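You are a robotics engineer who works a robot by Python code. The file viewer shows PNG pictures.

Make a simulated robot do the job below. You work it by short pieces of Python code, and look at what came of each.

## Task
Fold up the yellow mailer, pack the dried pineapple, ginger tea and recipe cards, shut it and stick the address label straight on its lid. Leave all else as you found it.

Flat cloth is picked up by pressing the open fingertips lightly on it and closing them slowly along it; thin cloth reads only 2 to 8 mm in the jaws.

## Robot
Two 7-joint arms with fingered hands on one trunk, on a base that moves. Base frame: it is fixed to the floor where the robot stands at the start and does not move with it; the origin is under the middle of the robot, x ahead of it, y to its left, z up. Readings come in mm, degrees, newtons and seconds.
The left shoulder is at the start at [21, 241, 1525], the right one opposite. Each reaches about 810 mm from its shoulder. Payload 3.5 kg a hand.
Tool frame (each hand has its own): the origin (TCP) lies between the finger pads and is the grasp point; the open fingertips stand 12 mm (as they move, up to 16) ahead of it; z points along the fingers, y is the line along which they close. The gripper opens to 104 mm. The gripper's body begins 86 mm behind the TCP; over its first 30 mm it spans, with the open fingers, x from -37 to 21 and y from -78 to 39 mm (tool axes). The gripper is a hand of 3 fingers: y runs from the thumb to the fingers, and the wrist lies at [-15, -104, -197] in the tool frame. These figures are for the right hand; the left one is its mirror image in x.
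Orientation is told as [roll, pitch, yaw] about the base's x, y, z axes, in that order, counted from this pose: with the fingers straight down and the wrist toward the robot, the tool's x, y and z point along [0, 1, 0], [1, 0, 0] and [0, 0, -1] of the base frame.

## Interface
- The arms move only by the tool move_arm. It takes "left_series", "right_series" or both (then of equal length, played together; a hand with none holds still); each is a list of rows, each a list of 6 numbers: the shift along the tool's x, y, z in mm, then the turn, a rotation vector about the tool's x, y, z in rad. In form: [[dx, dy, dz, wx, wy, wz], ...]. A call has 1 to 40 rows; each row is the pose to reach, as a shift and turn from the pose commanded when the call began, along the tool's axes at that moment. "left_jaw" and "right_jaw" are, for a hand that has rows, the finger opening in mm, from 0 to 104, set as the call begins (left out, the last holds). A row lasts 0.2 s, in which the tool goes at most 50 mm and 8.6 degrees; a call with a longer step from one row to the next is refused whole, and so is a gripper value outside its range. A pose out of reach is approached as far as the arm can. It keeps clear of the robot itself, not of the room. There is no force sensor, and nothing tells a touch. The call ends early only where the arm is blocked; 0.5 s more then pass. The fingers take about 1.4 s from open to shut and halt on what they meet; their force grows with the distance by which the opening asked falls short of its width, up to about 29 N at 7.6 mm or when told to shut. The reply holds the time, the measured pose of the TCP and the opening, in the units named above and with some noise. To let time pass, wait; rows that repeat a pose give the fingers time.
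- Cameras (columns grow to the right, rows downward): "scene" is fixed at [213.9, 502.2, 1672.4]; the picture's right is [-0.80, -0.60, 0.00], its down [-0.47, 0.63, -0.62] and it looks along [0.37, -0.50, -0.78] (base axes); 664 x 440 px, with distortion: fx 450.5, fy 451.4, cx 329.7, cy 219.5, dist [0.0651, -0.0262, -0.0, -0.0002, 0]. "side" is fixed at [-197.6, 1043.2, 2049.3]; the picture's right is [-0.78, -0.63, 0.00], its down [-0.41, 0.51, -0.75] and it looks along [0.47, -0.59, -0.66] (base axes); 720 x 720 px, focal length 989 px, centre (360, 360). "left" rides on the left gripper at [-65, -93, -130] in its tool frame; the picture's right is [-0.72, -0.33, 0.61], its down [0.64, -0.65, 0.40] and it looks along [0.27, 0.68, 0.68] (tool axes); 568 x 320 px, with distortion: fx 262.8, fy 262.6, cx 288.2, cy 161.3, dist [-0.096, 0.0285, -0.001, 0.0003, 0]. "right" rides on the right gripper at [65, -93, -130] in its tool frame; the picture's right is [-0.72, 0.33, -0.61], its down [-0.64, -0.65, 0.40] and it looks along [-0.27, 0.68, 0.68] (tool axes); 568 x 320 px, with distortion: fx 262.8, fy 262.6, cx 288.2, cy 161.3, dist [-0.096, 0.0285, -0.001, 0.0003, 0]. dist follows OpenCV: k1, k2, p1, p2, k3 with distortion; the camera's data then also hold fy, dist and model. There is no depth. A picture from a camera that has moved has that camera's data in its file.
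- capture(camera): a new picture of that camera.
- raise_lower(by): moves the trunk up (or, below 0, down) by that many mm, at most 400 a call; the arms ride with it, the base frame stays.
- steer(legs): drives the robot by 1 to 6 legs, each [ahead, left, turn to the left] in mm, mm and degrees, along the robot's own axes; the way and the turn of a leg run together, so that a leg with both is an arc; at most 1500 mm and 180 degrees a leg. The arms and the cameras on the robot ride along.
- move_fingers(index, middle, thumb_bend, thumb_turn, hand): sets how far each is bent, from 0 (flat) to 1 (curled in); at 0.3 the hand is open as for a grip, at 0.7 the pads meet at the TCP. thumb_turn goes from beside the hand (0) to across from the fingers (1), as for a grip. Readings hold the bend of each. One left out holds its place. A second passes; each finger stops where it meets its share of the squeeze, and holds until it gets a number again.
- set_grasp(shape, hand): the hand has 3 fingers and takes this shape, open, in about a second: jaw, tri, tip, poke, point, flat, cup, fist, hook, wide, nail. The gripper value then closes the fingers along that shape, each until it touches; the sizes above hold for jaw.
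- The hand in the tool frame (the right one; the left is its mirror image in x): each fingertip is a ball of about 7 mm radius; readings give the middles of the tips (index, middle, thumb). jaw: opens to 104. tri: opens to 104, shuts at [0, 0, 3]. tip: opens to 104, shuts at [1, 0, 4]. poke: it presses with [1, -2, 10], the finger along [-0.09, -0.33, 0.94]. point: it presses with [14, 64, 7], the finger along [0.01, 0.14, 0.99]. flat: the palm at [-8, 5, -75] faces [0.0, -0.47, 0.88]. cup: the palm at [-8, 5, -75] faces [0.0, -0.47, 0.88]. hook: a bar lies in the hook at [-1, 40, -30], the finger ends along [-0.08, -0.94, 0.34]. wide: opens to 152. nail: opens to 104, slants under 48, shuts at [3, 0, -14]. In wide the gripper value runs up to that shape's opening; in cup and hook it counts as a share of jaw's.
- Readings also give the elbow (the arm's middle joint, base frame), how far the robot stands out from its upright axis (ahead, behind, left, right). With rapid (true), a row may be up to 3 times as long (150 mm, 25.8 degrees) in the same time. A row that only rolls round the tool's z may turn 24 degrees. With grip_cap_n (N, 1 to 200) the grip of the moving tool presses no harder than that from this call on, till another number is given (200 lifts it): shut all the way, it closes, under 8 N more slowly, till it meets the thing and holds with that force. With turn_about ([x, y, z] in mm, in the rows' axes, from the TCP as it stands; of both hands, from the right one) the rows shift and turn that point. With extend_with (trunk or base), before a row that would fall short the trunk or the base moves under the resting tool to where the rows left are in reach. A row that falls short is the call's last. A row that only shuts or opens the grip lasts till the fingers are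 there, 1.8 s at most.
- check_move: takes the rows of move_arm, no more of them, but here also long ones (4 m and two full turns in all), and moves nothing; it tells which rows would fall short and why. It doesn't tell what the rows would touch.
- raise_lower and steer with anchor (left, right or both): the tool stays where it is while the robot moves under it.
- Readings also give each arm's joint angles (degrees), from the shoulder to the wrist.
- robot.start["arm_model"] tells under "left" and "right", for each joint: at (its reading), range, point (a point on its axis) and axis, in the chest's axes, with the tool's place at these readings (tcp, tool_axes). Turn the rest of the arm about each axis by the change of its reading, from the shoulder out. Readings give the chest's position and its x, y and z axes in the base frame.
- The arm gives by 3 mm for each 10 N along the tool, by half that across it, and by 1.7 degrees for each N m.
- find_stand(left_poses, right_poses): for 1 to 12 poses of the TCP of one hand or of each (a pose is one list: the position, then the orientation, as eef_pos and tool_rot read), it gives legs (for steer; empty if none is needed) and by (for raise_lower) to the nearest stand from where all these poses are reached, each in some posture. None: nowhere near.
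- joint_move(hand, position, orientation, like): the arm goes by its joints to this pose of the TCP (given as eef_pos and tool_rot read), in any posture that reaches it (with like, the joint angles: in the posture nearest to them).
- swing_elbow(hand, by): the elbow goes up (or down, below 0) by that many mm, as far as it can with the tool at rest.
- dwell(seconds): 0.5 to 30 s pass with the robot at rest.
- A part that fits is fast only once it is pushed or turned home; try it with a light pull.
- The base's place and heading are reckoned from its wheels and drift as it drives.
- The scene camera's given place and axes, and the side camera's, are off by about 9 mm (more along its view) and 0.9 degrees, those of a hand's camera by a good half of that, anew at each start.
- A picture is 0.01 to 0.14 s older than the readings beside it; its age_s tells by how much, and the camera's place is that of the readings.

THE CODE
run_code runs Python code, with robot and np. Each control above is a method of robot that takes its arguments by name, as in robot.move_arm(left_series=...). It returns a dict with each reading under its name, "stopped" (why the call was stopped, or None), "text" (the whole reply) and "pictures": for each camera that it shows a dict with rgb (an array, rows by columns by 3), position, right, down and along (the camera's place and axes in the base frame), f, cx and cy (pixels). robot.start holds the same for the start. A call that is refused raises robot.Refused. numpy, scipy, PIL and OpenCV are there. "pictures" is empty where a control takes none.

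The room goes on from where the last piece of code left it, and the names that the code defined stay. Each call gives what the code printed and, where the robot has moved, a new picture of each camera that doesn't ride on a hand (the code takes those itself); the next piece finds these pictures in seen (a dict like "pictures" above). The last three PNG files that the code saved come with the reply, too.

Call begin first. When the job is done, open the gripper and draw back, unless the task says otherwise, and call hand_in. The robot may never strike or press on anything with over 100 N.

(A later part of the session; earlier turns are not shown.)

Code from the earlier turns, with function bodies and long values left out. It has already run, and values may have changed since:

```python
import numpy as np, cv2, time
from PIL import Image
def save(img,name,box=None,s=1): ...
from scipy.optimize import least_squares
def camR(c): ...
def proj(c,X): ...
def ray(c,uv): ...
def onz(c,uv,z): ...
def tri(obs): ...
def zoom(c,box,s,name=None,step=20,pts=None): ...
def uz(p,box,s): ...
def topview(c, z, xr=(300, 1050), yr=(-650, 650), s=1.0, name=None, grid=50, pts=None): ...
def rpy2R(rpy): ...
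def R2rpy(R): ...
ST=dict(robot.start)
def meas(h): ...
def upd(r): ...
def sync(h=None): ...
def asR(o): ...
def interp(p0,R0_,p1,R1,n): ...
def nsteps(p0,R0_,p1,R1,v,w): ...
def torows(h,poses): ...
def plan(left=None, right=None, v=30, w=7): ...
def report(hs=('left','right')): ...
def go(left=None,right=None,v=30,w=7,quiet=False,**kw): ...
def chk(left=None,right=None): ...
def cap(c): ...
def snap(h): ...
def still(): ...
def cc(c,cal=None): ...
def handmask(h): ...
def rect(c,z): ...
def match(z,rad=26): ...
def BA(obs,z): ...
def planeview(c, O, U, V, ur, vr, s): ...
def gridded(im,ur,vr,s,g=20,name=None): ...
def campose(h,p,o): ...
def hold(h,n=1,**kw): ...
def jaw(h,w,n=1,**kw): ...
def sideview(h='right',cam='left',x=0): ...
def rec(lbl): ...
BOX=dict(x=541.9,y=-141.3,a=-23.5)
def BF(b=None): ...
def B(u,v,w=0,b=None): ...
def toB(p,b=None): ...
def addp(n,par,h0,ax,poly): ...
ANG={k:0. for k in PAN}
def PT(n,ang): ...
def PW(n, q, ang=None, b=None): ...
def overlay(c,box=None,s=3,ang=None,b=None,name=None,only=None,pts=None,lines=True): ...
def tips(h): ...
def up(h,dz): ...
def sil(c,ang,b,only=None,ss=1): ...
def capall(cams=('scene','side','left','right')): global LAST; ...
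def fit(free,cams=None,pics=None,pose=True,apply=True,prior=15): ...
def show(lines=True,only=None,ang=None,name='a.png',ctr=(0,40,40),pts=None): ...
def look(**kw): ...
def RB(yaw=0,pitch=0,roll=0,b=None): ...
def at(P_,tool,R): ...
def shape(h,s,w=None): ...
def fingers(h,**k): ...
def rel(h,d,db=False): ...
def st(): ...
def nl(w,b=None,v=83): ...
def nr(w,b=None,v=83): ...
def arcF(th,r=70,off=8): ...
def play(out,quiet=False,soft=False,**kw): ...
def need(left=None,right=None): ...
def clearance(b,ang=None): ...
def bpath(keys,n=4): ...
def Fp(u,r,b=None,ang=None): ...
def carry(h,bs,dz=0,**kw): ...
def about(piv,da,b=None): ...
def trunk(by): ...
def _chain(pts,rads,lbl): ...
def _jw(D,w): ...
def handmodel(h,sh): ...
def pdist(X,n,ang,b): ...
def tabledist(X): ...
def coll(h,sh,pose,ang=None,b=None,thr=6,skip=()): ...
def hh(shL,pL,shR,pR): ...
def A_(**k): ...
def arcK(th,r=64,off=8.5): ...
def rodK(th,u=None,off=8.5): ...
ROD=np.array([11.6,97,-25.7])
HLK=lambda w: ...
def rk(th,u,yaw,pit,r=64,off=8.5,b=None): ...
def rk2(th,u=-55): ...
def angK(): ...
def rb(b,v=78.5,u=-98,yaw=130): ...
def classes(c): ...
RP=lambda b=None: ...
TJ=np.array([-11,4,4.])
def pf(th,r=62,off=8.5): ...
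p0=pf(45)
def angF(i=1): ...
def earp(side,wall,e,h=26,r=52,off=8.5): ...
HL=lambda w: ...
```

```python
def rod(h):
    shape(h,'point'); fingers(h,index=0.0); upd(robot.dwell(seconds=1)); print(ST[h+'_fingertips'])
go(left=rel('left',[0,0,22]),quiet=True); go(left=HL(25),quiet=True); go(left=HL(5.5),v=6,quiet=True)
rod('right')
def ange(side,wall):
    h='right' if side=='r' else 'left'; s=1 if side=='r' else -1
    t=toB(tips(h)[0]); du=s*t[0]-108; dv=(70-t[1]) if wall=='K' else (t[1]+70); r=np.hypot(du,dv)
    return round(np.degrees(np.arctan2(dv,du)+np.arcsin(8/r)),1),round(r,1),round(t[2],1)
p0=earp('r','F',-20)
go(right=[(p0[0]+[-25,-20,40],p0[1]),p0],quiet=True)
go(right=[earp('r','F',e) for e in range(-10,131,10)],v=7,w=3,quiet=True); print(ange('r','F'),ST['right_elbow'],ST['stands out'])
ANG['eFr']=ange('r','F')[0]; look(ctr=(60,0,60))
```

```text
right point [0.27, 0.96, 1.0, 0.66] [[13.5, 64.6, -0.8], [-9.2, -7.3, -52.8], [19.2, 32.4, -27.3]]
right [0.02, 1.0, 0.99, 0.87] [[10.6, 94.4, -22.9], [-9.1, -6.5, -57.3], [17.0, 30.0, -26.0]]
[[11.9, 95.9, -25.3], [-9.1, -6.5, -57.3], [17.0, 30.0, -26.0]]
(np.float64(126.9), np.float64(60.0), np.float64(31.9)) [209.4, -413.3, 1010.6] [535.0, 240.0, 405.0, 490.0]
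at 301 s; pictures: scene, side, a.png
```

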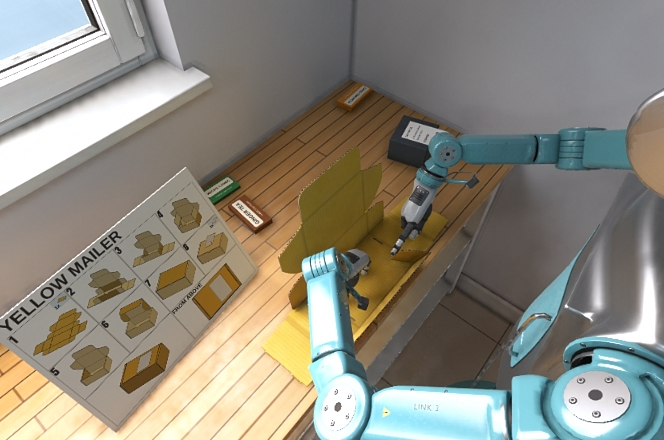

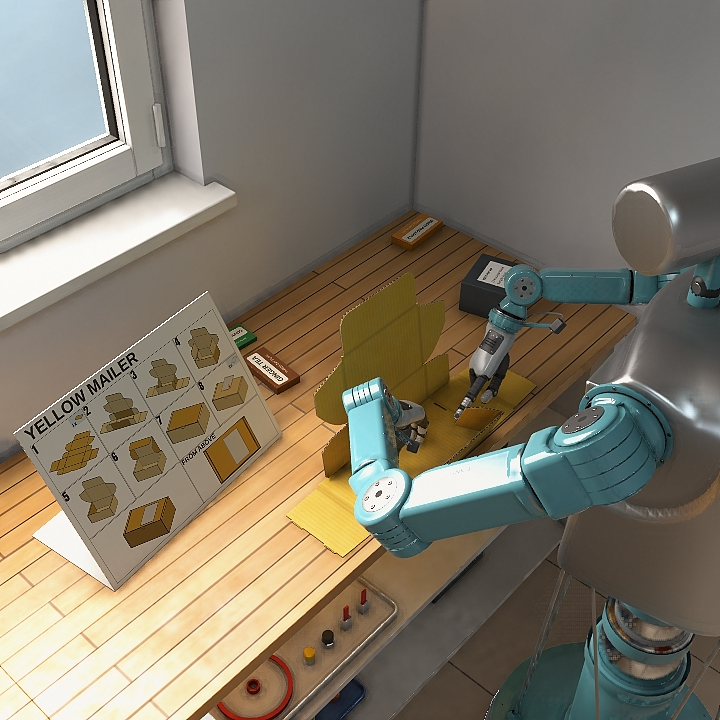

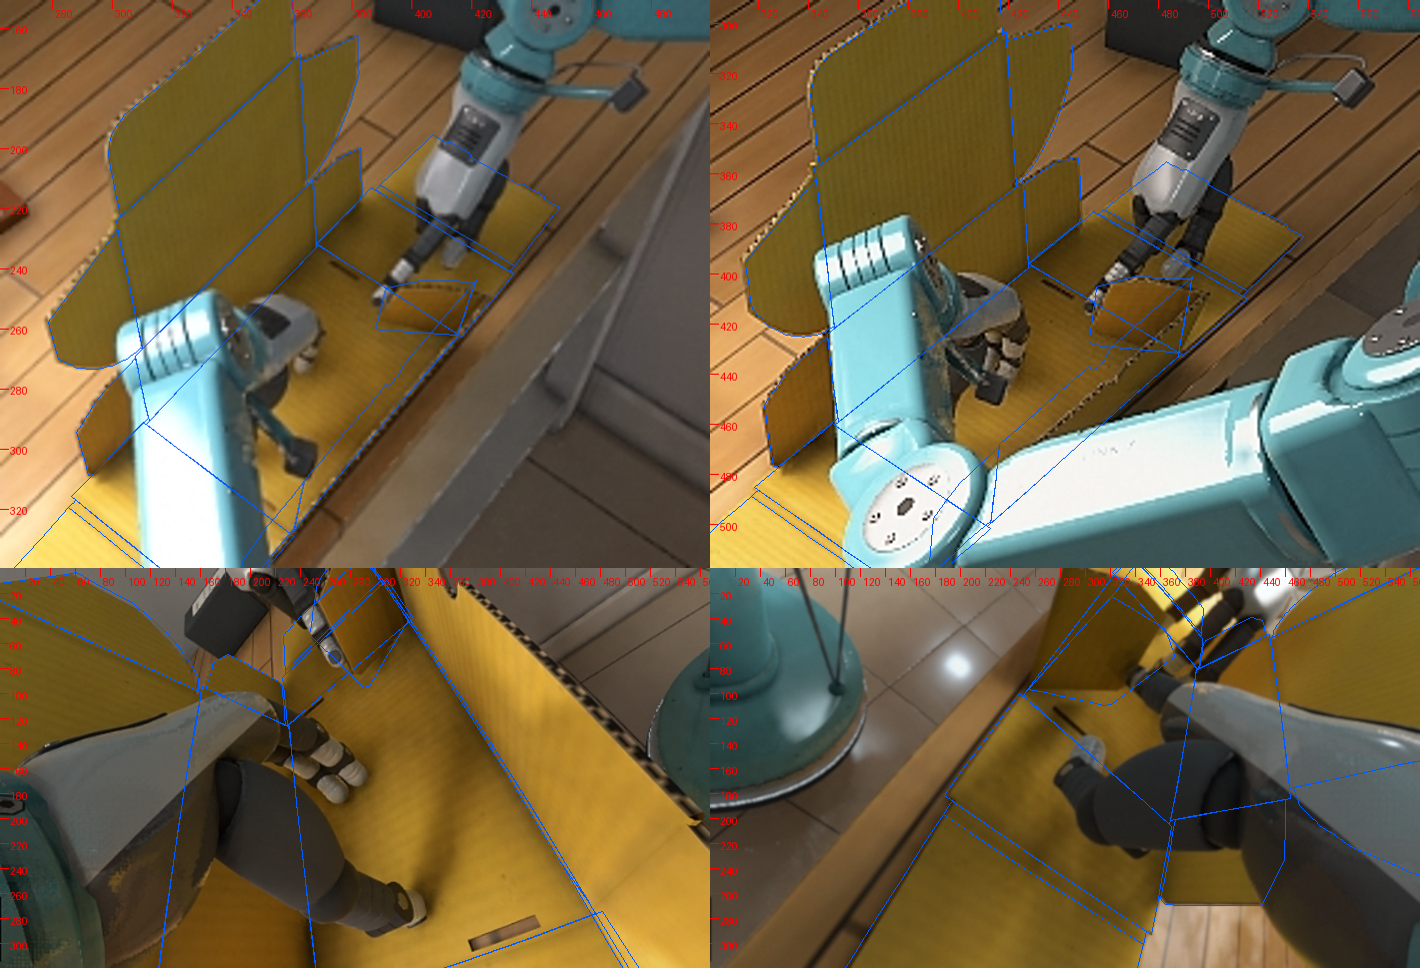

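```python
go(right=earp('r','F',136,r=48),v=4,quiet=True); print(ange('r','F'))
go(right=[earp('r','F',e,r=48) for e in range(130,59,-10)],v=10,w=3,quiet=True)
go(right=rel('right',[45,10,30],True),quiet=True)
ANG['eFr']=88; capall(); fit(['F','eFr'],pose=True); show(ctr=(60,0,60))
```

```text
(np.float64(130.8), np.float64(52.4), np.float64(27.5))
fit {'x': 465.0, 'y': -5.7, 'a': -9.0} {'F': 74.4, 'eFr': 106.4} cost 568
at 305 s; pictures: scene, side, a.png
```

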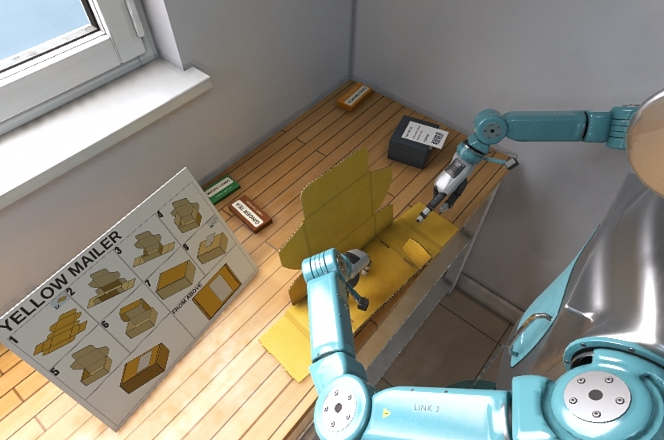

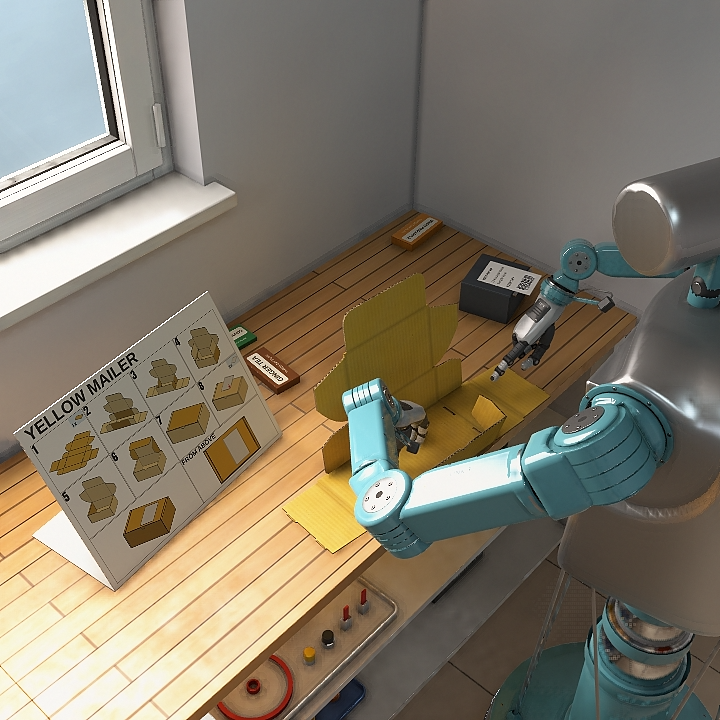

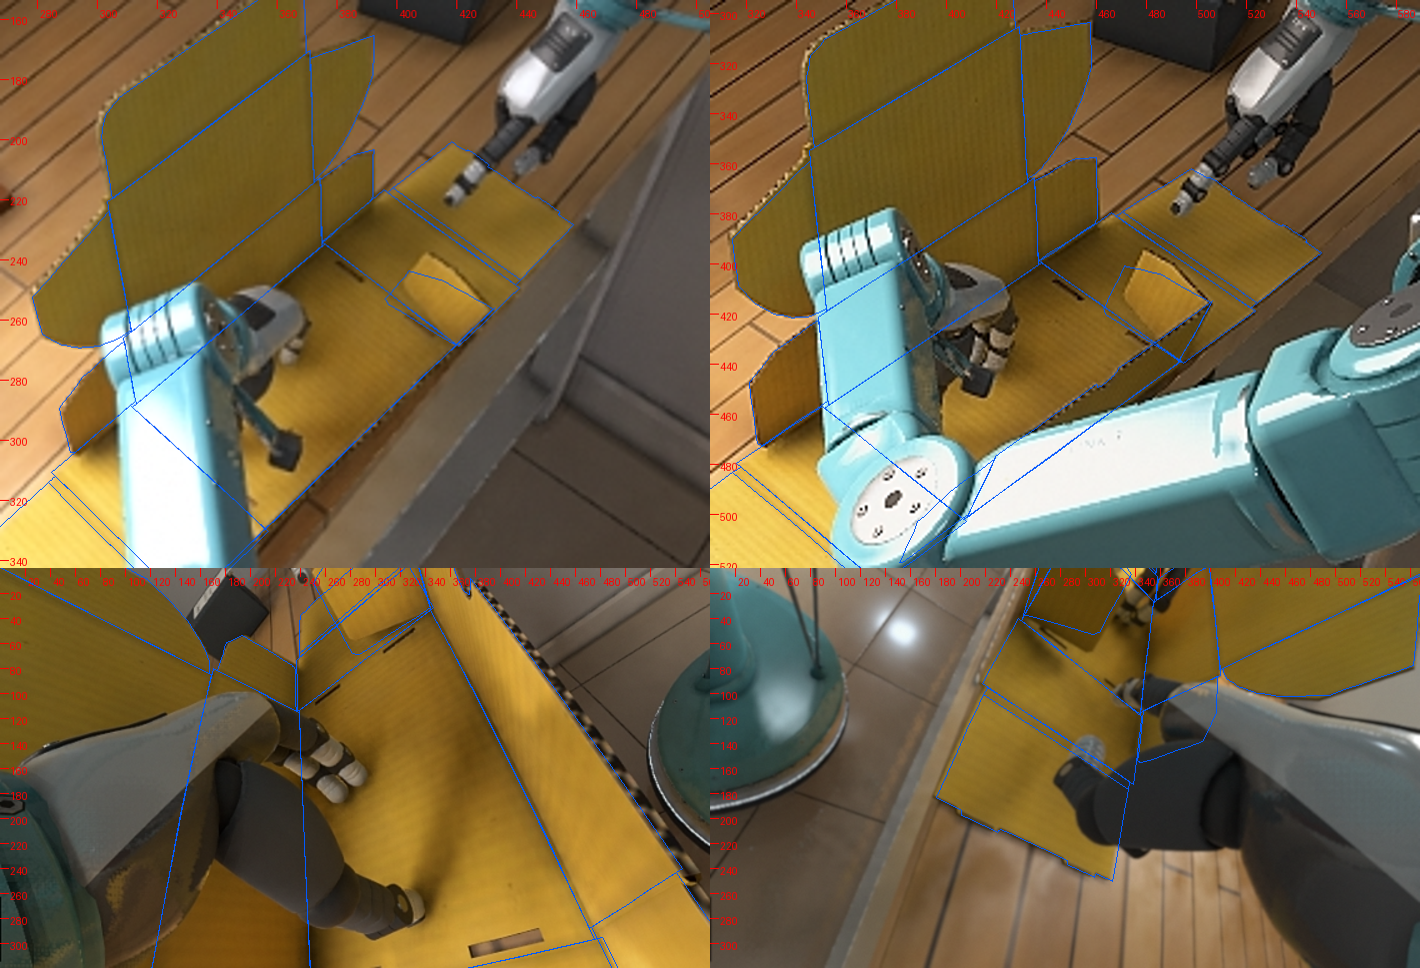

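```python
SHOWMAP={}
def show(lines=True,only=None,ang=None,name='a.png',ctr=(0,40,40),pts=None,zm=1):
    ims=[]
    for j,(k,w) in enumerate((('scene',int(237/zm)),('side',int(284/zm)))):
        u,v=proj(cc(LAST[k]),B(*ctr))[0].astype(int); h=int(w*.8); box=(u-w//2,v-h//2,u-w//2+w,v-h//2+h)
        ims.append(np.array(overlay(LAST[k],box,710/w,ang=ang,only=only,lines=lines,pts=pts).resize((710,568)))); SHOWMAP[k]=(box[0],box[1],710/w,568/h,710*j,0)
    SHOWMAP['left']=(0,0,1.25,1.25,0,568);SHOWMAP['right']=(0,0,1.25,1.25,710,568)
    bot=np.hstack([np.array(overlay(LAST[k],None,1.25,ang=ang,only=only,lines=lines,pts=pts)) for k in('left','right')])
    Image.fromarray(np.vstack([np.hstack(ims),bot])).save(name)
def px(X,Y):
    k=(('scene','side'),('left','right'))[int(Y>=568)][int(X>=710)]; b0,b1,sx,sy,ox,oy=SHOWMAP[k]
    return k,(b0+(X-ox)/sx-.5,b1+(Y-oy)/sy-.5)
def ptfit(obs,free,pose=False):
    # obs: (panel,(u,v),(X,Y) in the last shown picture)
    O=[(n,q,*px(*XY)) for n,q,XY in obs]; C={k:cc(LAST[k]) for k in LAST}
    x0=np.array([BOX['x'],BOX['y'],BOX['a']]*pose+[ANG[k] for k in free],float)
    def un(x):
        b=dict(BOX); a=dict(ANG)
        if pose: b.update(x=x[0],y=x[1],a=x[2])
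        a.update(zip(free,x[3*pose:])); return a,b
    def res(x):
        a,b=un(x); return np.r_[np.concatenate([proj(C[k],PW(n,[*q,0],a,b))[0]-uv for n,q,k,uv in O]),(x-x0)/100]
    s=least_squares(res,x0); a,b=un(s.x); ANG.update({k:float(v) for k,v in a.items()}); BOX.update({k:float(v) for k,v in b.items()})
    print({k:round(v,1) for k,v in BOX.items()},{k:round(ANG[k],1) for k in free},s.fun[:2*len(O)].round(1))
BOX_=dict(BOX); show(ctr=(60,0,60))
ptfit([('eFr',(149,-147),(430,251)),('eFr',(174,-78),(401,286)),('eFr',(149,-147),(1140,250)),('eFr',(174,-78),(1125,296)),('eFr',(174,-76),(1093,652))],['eFr'])
show(ctr=(90,0,60),zm=1.6)
```

```text
{'x': 465.0, 'y': -5.7, 'a': -9.0} {'eFr': 88.8} [ 7.7  6.4 -0.6 -1.2 12.2  5.7 -2.2 -1.   3.2 -2.5]
at 305 s; pictures: a.png
```

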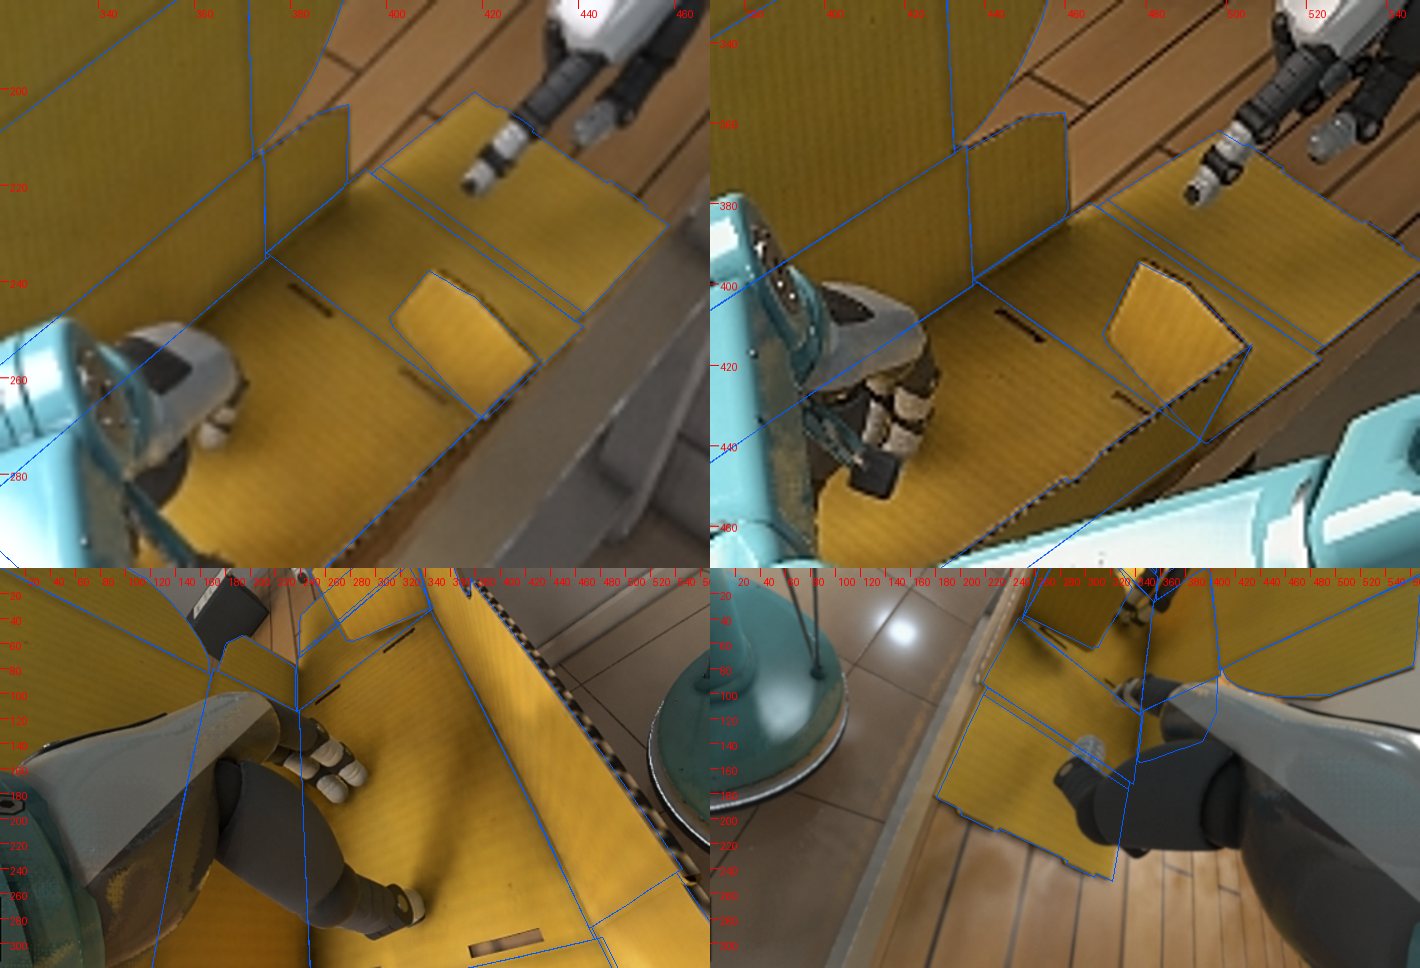

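```python
def pfr(th,u=55,r=62): return at(B(u,*arcF(th,r,8.5)),ROD,RB(45,-12))
W=[at(B(170,-60,125),ROD,RB(65,0)),at(B(90,-130,110),ROD,RB(45,-12)),pfr(55)]
for w in W: print(coll('right','rod',w,thr=10))
if need(right=W+[pfr(93)]):
    go(right=W,quiet=True); go(right=[pfr(t) for t in range(60,94,4)],v=5,quiet=True); print(angF(0))
    ANG['F']=90; capall(); show(ctr=(60,0,60),zm=1.3,name='b.png')
    go(right=[pfr(t) for t in (85,70,50)],v=8,quiet=True)
    ANG['F']=83; capall(); fit(['F']); show(ctr=(60,0,60),zm=1.3)
```

```text
{}
{}
{}
['right hand would fall short: row 2 (row 2: joint 4 at its end (1 is at the shoulder); short by 33.0 mm and 5.0 degrees; another posture of the arm reaches the last pose; with extend_with the robot looks for a place from which the rows are in reach)']
at 305 s; pictures: scene, side
```

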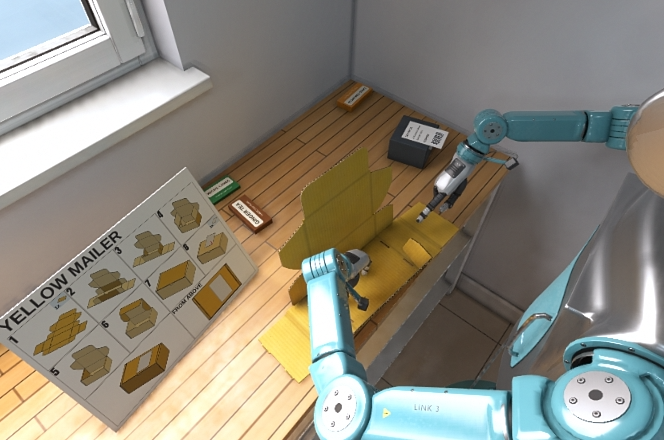

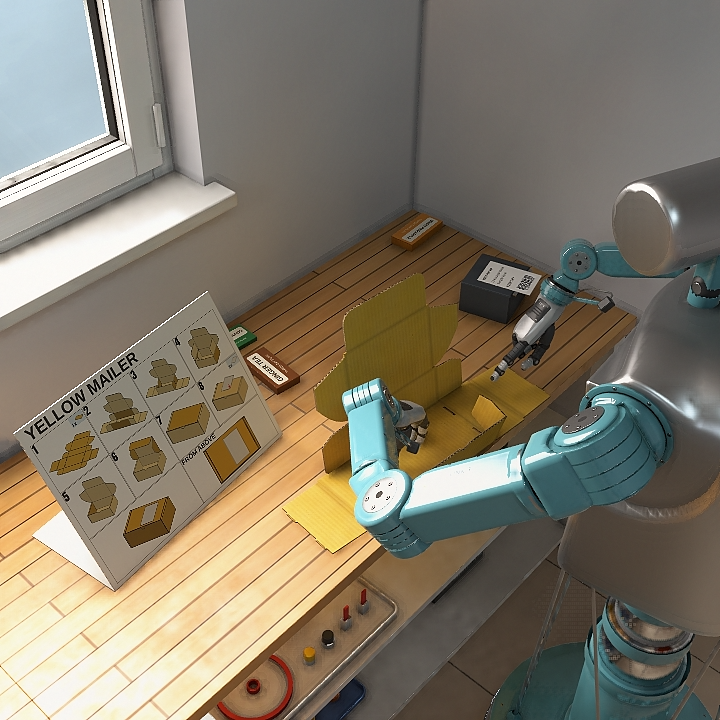

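```python
def pfr(th,u=60,r=62): return at(B(u,*arcF(th,r,8.5)),ROD,RB(58,-12))
W=[at(B(170,-60,60),ROD,RB(65,-5)),at(B(140,-125,55),ROD,RB(58,-12)),pfr(52)]
for w in W: print(coll('right','rod',w,thr=10))
if need(right=W+[pfr(93)]):
    go(right=W,quiet=True); go(right=[pfr(t) for t in range(60,94,4)],v=5,quiet=True); print(angF(0))
    ANG['F']=90; capall(); show(ctr=(60,0,60),zm=1.3,name='b.png')
    go(right=[pfr(t) for t in (85,70,50)],v=8,quiet=True)
    ANG['F']=83; capall(); fit(['F']); show(ctr=(60,0,60),zm=1.3)
```

```text
{}
{}
{}
(np.float64(90.3), np.float64(60.3))
fit {'x': 465.2, 'y': -5.5, 'a': -8.7} {'F': 90.5} cost 658
at 312 s; pictures: scene, side, b.png, a.png
```

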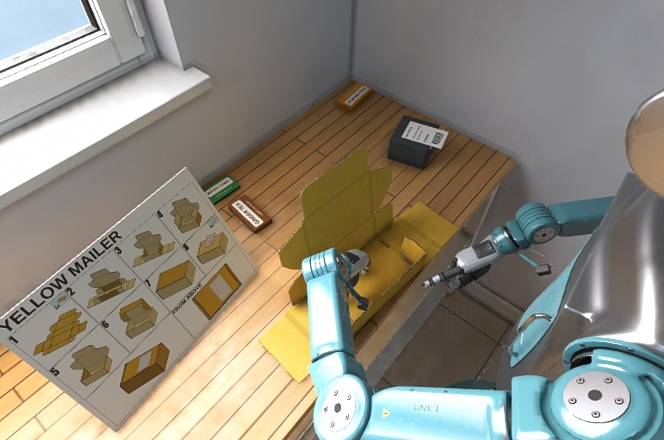

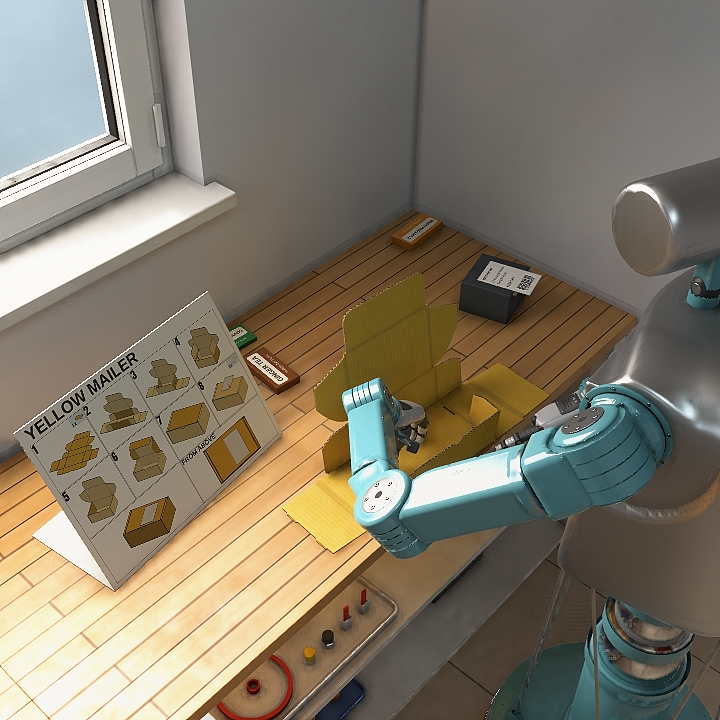

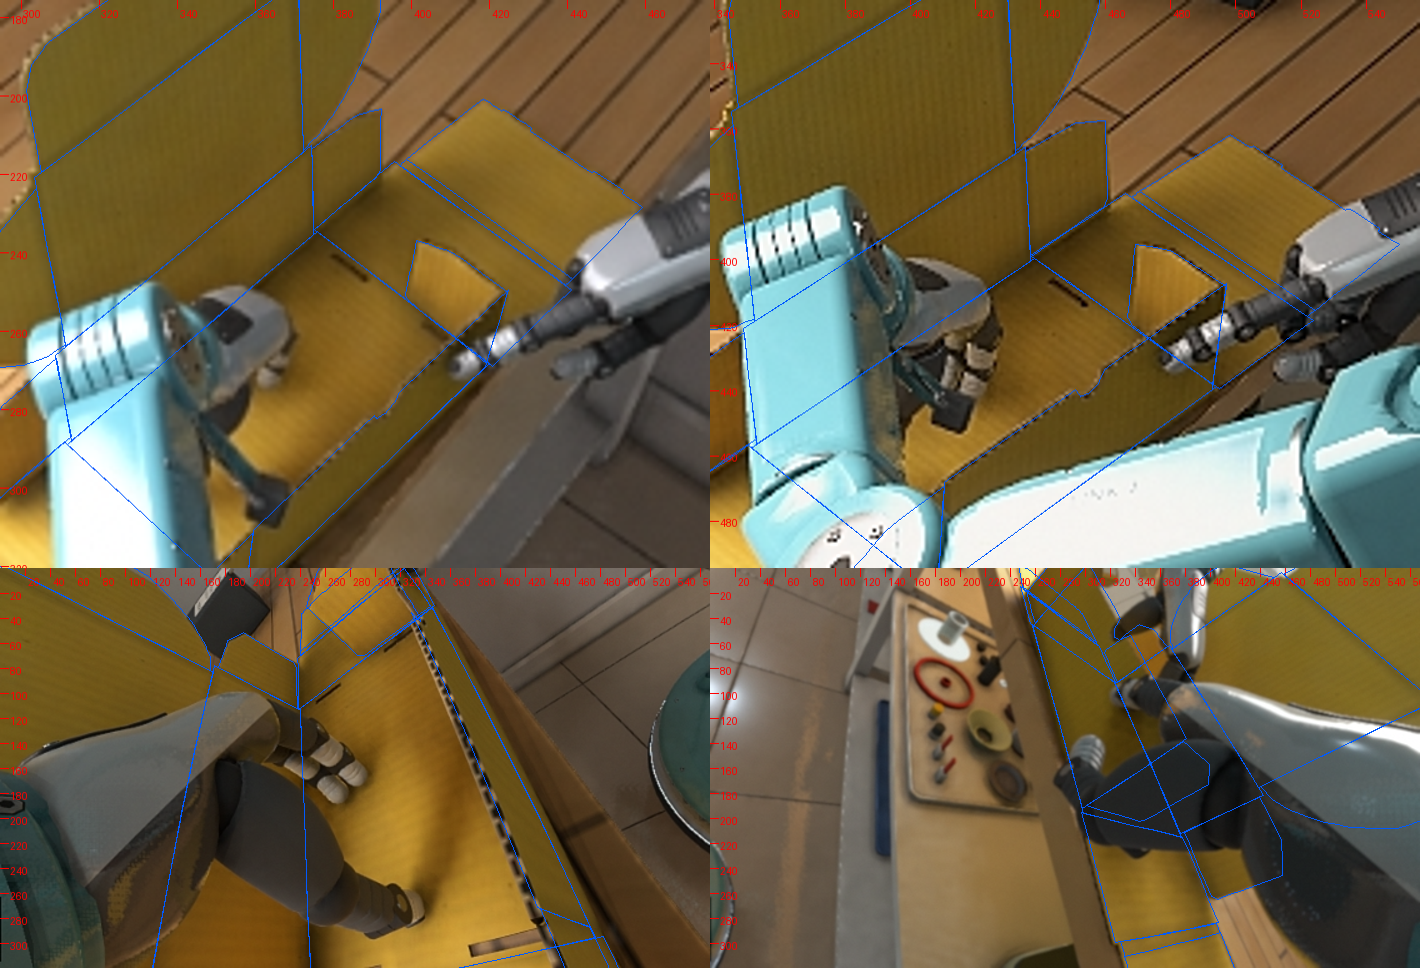

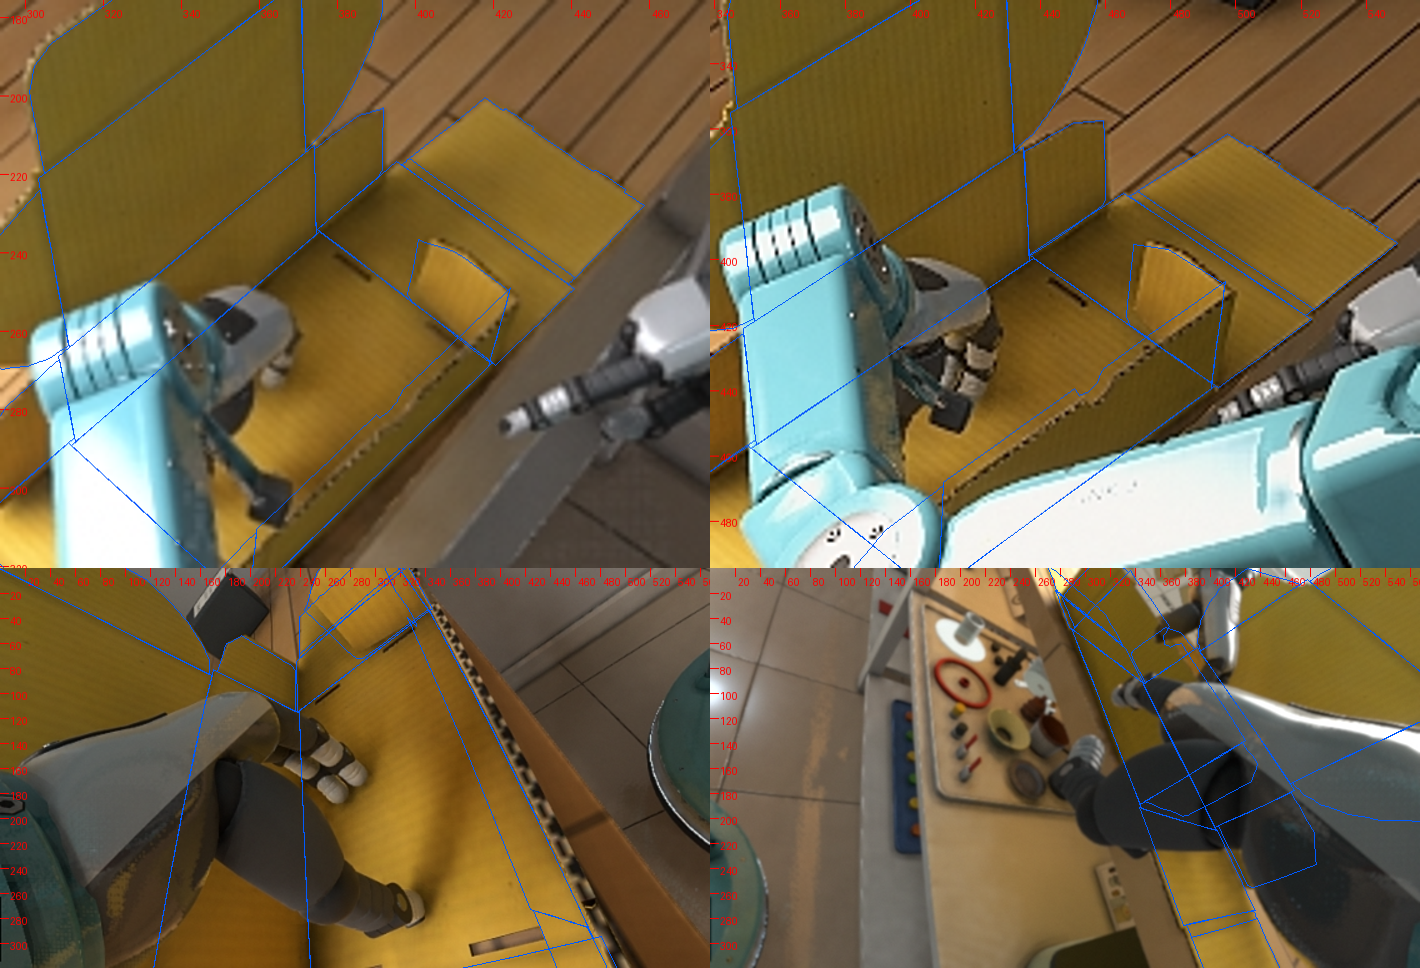

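```python
ANG['F']=84
def earp(side,wall,e,h=24,r=45,off=8.5):
    s=1 if side=='r' else -1; n='e'+wall+side
    P_=PW(n,[s*(108+r),(70+h)*(1 if wall=='K' else -1),-off],A_(**{n:e,'K':87,'F':87}))
    yaw=np.interp(e,[0,60,132],[96,90,80] if wall=='K' else [62,72,88])
    return at(P_,ROD*[s,1,1],RB(s*yaw,5))
go(right=[at(B(140,-125,55),ROD,RB(58,-12)),at(B(200,-50,50),ROD,RB(75,0))],quiet=True)
trunk(-35)
W=[at(B(215,30,40),ROD,RB(90,5)),at(B(205,92,30),ROD,RB(96,5)),earp('r','K',-18)]
for w in W: print(coll('right','rod',w,thr=10))
for e in(0,30,60,90,110,132): print(e,coll('right','rod',earp('r','K',e),A_(eKr=e),thr=6))
if need(right=W+[earp('r','K',e) for e in(0,60,132)]):
    go(right=W,quiet=True); print(ST['right_elbow'],ST['stands out'])
    go(right=[earp('r','K',e) for e in range(-10,131,10)],v=7,w=3,quiet=True); print(ange('r','K'),ST['right_elbow'],ST['stands out'])
    ANG['eKr']=ange('r','K')[0]; capall(); fit(['K'],cams=['scene','side']); show(ctr=(90,20,60),zm=1.4)
```

```text
stopped None [53.1, -0.4, 1180.4]
left [479.2  33.1 775.1] [  0.2  -0.6 -83.3] err [ 1.8 -1.4  6.3] [-0.6 -0.3  0.2] w 71.6
right [ 358.1 -288.8  788.4] [-0.3  0.  66.1] err [1.  0.3 0.8] [-0.1 -0.3 -0.2] w 50.4
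{}
{}
{'eKr:ind0': 9}
0 {'eKr:ind1': -4}
30 {'eKr:ind2': -2}
60 {'eKr:ind2': -1}
90 {'eKr:ind2': 0}
110 {'eKr:ind2': 1}
132 {'eKr:ind2': 2}
[278.8, -389.3, 1011.2] [594.0, 240.0, 422.0, 467.0]
(np.float64(118.5), np.float64(45.9), np.float64(19.9)) [213.7, -430.6, 989.1] [536.0, 240.0, 422.0, 509.0]
fit {'x': 463.4, 'y': -6.3, 'a': -8.4} {'K': 74.8} cost 345
at 324 s; pictures: scene, side, a.png
```

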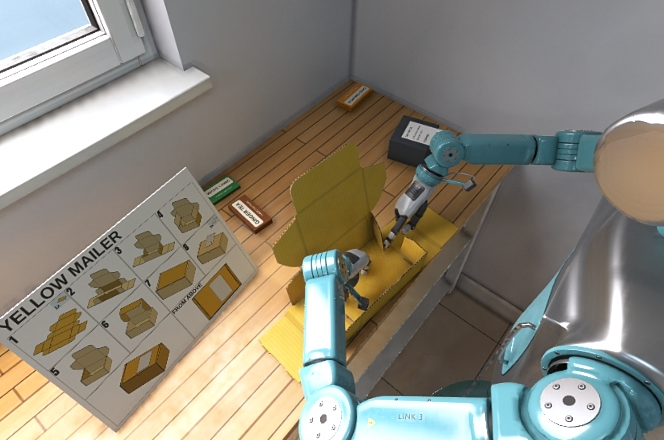

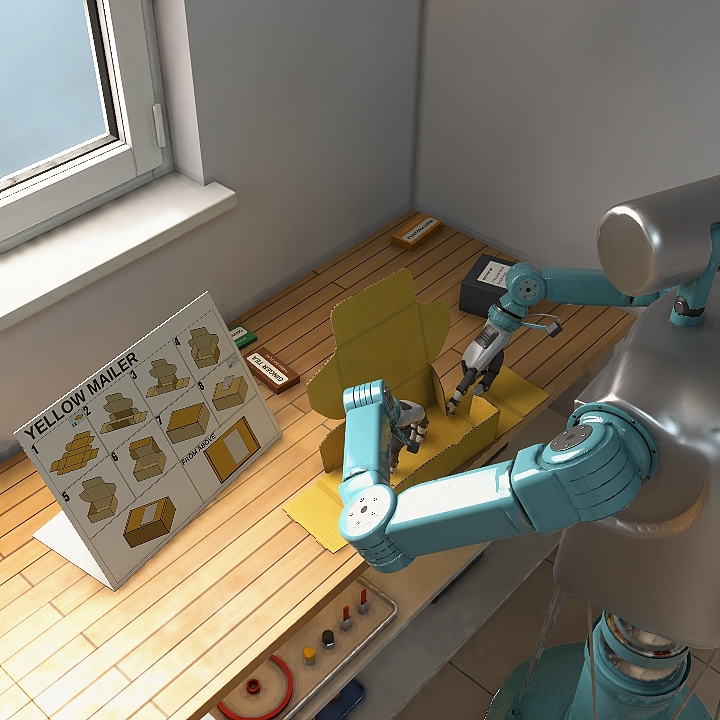

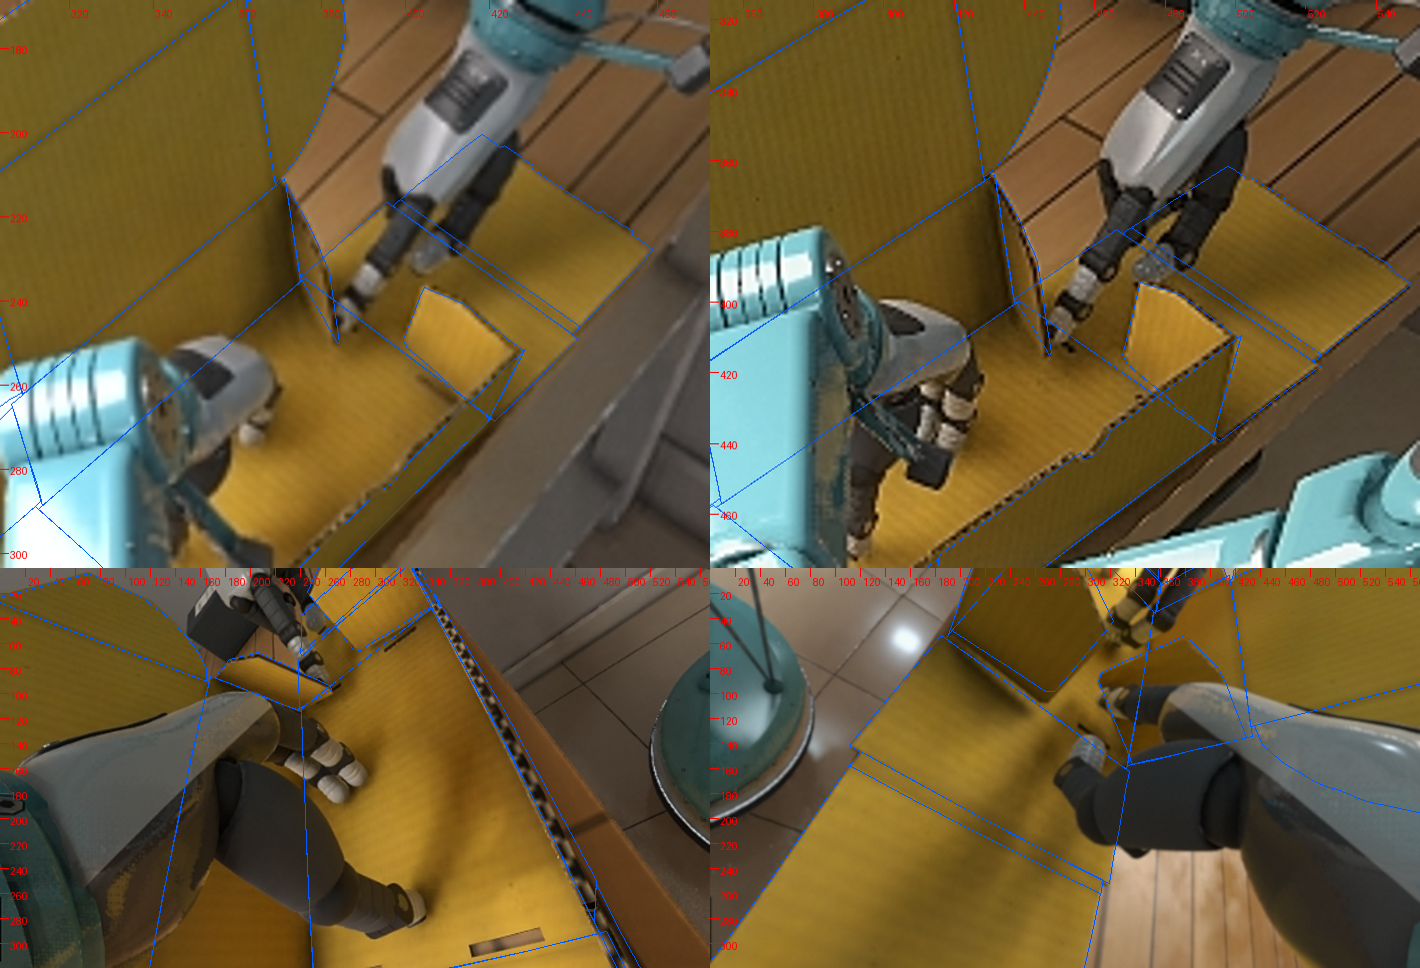

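```python
go(right=[earp('r','K',135,h=31),earp('r','K',141,h=33)],v=4,quiet=True); print(ange('r','K'))
ANG['eKr']=ange('r','K')[0]; capall(); fit(['K'],cams=['scene','side'],pose=False); show(ctr=(90,20,60),zm=1.4,name='b.png')
go(right=[at(B(100,25,32),ROD,RB(80,5)),at(B(150,25,36),ROD,RB(80,5))],v=8,quiet=True)
ANG['eKr']=88; capall(); fit(['K'],cams=['scene','side']); show(ctr=(90,20,60),zm=1.4)
```

```text
(np.float64(138.2), np.float64(58.0), np.float64(45.8))
fit {'x': 463.4, 'y': -6.3, 'a': -8.4} {'K': 68.8} cost 536
fit {'x': 467.4, 'y': -9.5, 'a': -6.0} {'K': 75.4} cost 298
at 330 s; pictures: scene, side, b.png, a.png
```

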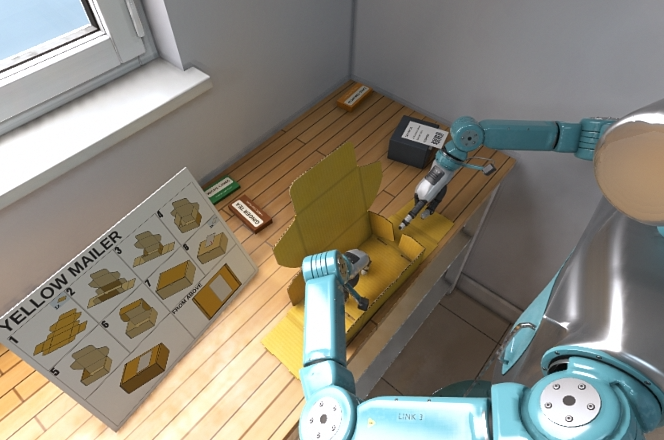

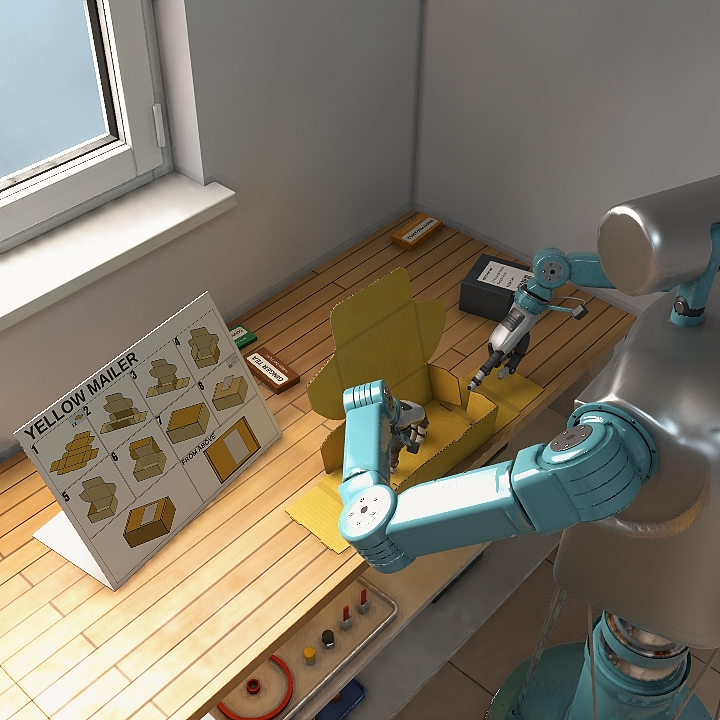

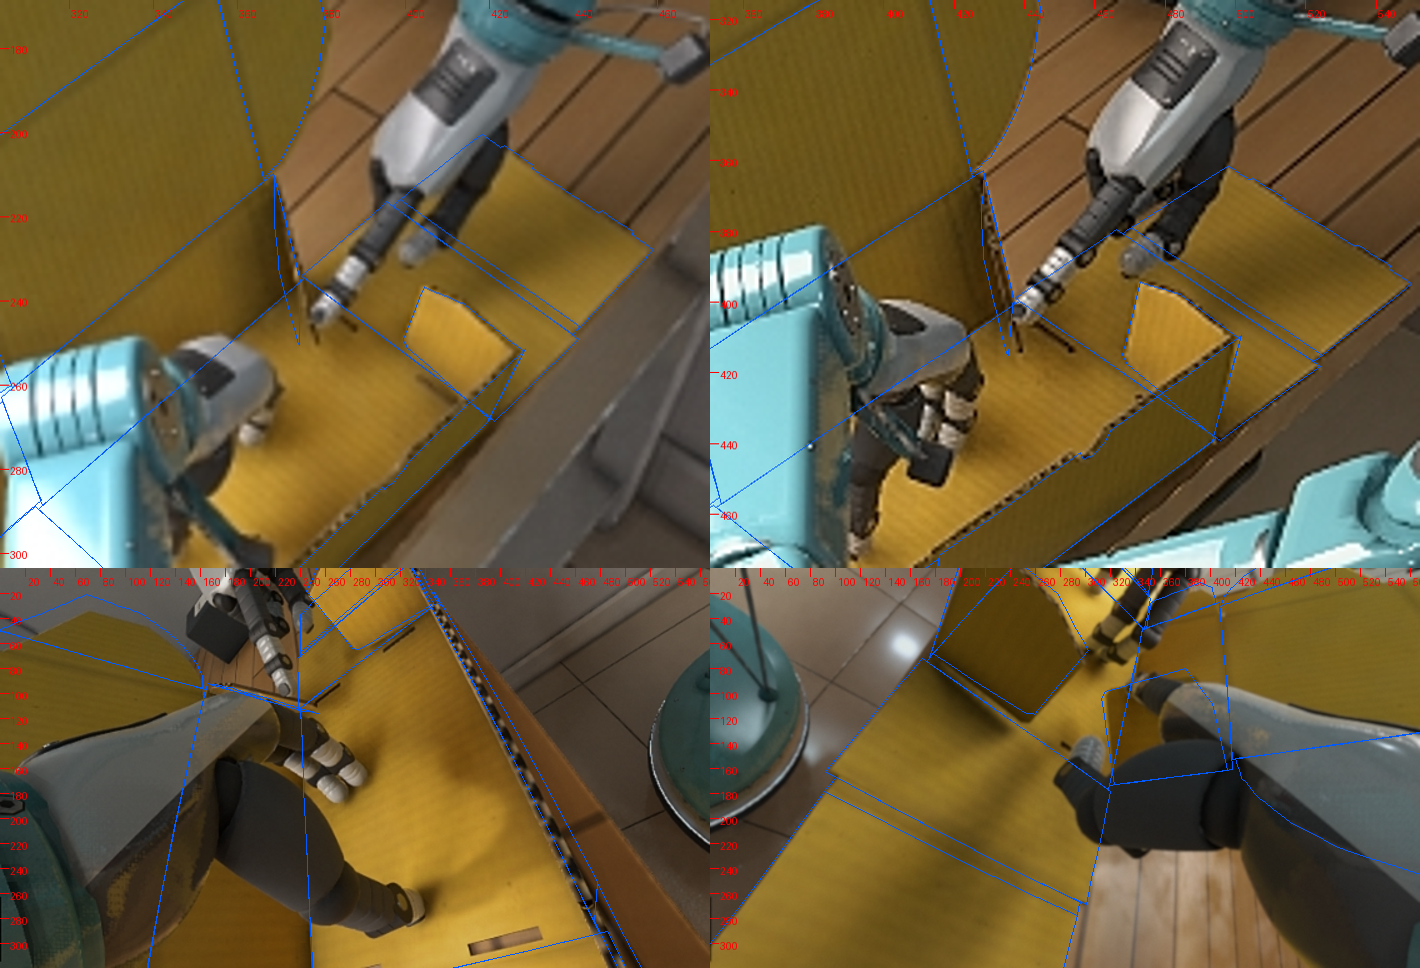

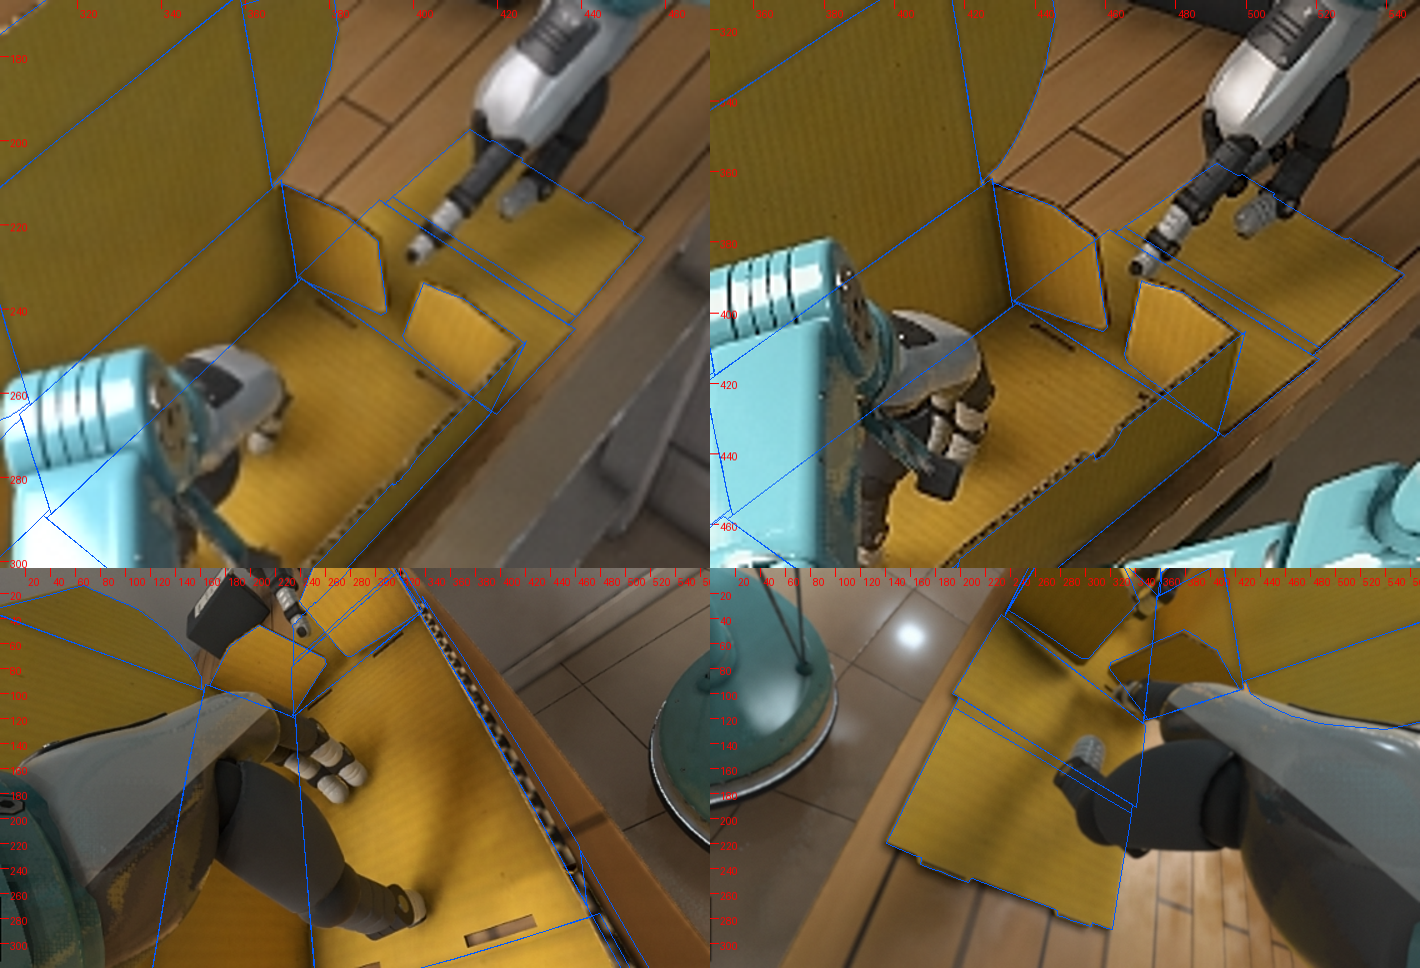

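```python
ANG.update(eKr=87,F=85)
go(left=rel('left',[0,0,125]),right=at(B(190,15,110),ROD,RB(80,5)),quiet=True)
go(left=(B(-210,-20,130),RB(-65)),quiet=True)
shape('right','jaw',70); rod('left')
HR=lambda w:(B(32,0,w),RB(80))
print(coll('right',70,HR(8),skip=('base','table'),thr=12))
p0=earp('l','F',-20)
W=[at(B(-215,-70,70),ROD*[-1,1,1],RB(-62,5)),at(B(-200,-110,40),ROD*[-1,1,1],RB(-62,5)),p0]
for w in W: print(coll('left','rod',w,thr=10))
if need(left=W+[earp('l','F',e) for e in(60,132)],right=[HR(130),HR(130),HR(8),HR(8),HR(8)]):
    go(right=[HR(130),HR(18)],quiet=True); go(right=HR(4.5),v=5,quiet=True)
    go(left=W,quiet=True)
    go(left=[earp('l','F',e,h=np.interp(e,[90,130],[24,29])) for e in range(-10,136,5)],v=7,w=3,quiet=True); print(ange('l','F')); st()
    ANG['eFl']=ange('l','F')[0]; capall(); fit(['K'],cams=['scene','side']); show(ctr=(-60,0,60),zm=1.2)
```

```text
right jaw [0.43, 0.43, 0.42, 0.99] [[6.2, 42.0, 4.0], [-10.5, 42.5, 3.9], [0.0, -43.1, 3.4]]
left point [0.27, 0.96, 0.99, 0.6] [[-15.2, 65.3, -1.1], [10.6, -7.5, -52.0], [-19.1, 32.0, -26.8]]
left [0.01, 1.0, 0.99, 0.86] [[-12.8, 95.2, -24.1], [10.3, -7.0, -56.7], [-18.8, 29.6, -26.0]]
[[-11.9, 96.2, -24.9], [10.3, -7.0, -56.7], [-18.8, 29.6, -26.0]]
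{}
{}
{}
{}
(np.float64(131.2), np.float64(49.0), np.float64(34.0))
[([0.3, 1.8, 1.1], [0.2, -0.3, -0.1], [[-82.2, -28.4, 34.0], [-185.3, -15.6, 72.1], [-150.7, -43.4, 38.0]]), ([0.9, 1.5, 6.2], [0.2, -0.4, -0.3], [[-8.4, 1.1, 6.5], [-7.9, 18.4, 8.5], [72.0, -6.5, 7.9]])]
fit {'x': 469.3, 'y': -9.4, 'a': -5.9} {'K': 76.0} cost 341
at 354 s; pictures: scene, side, a.png
```

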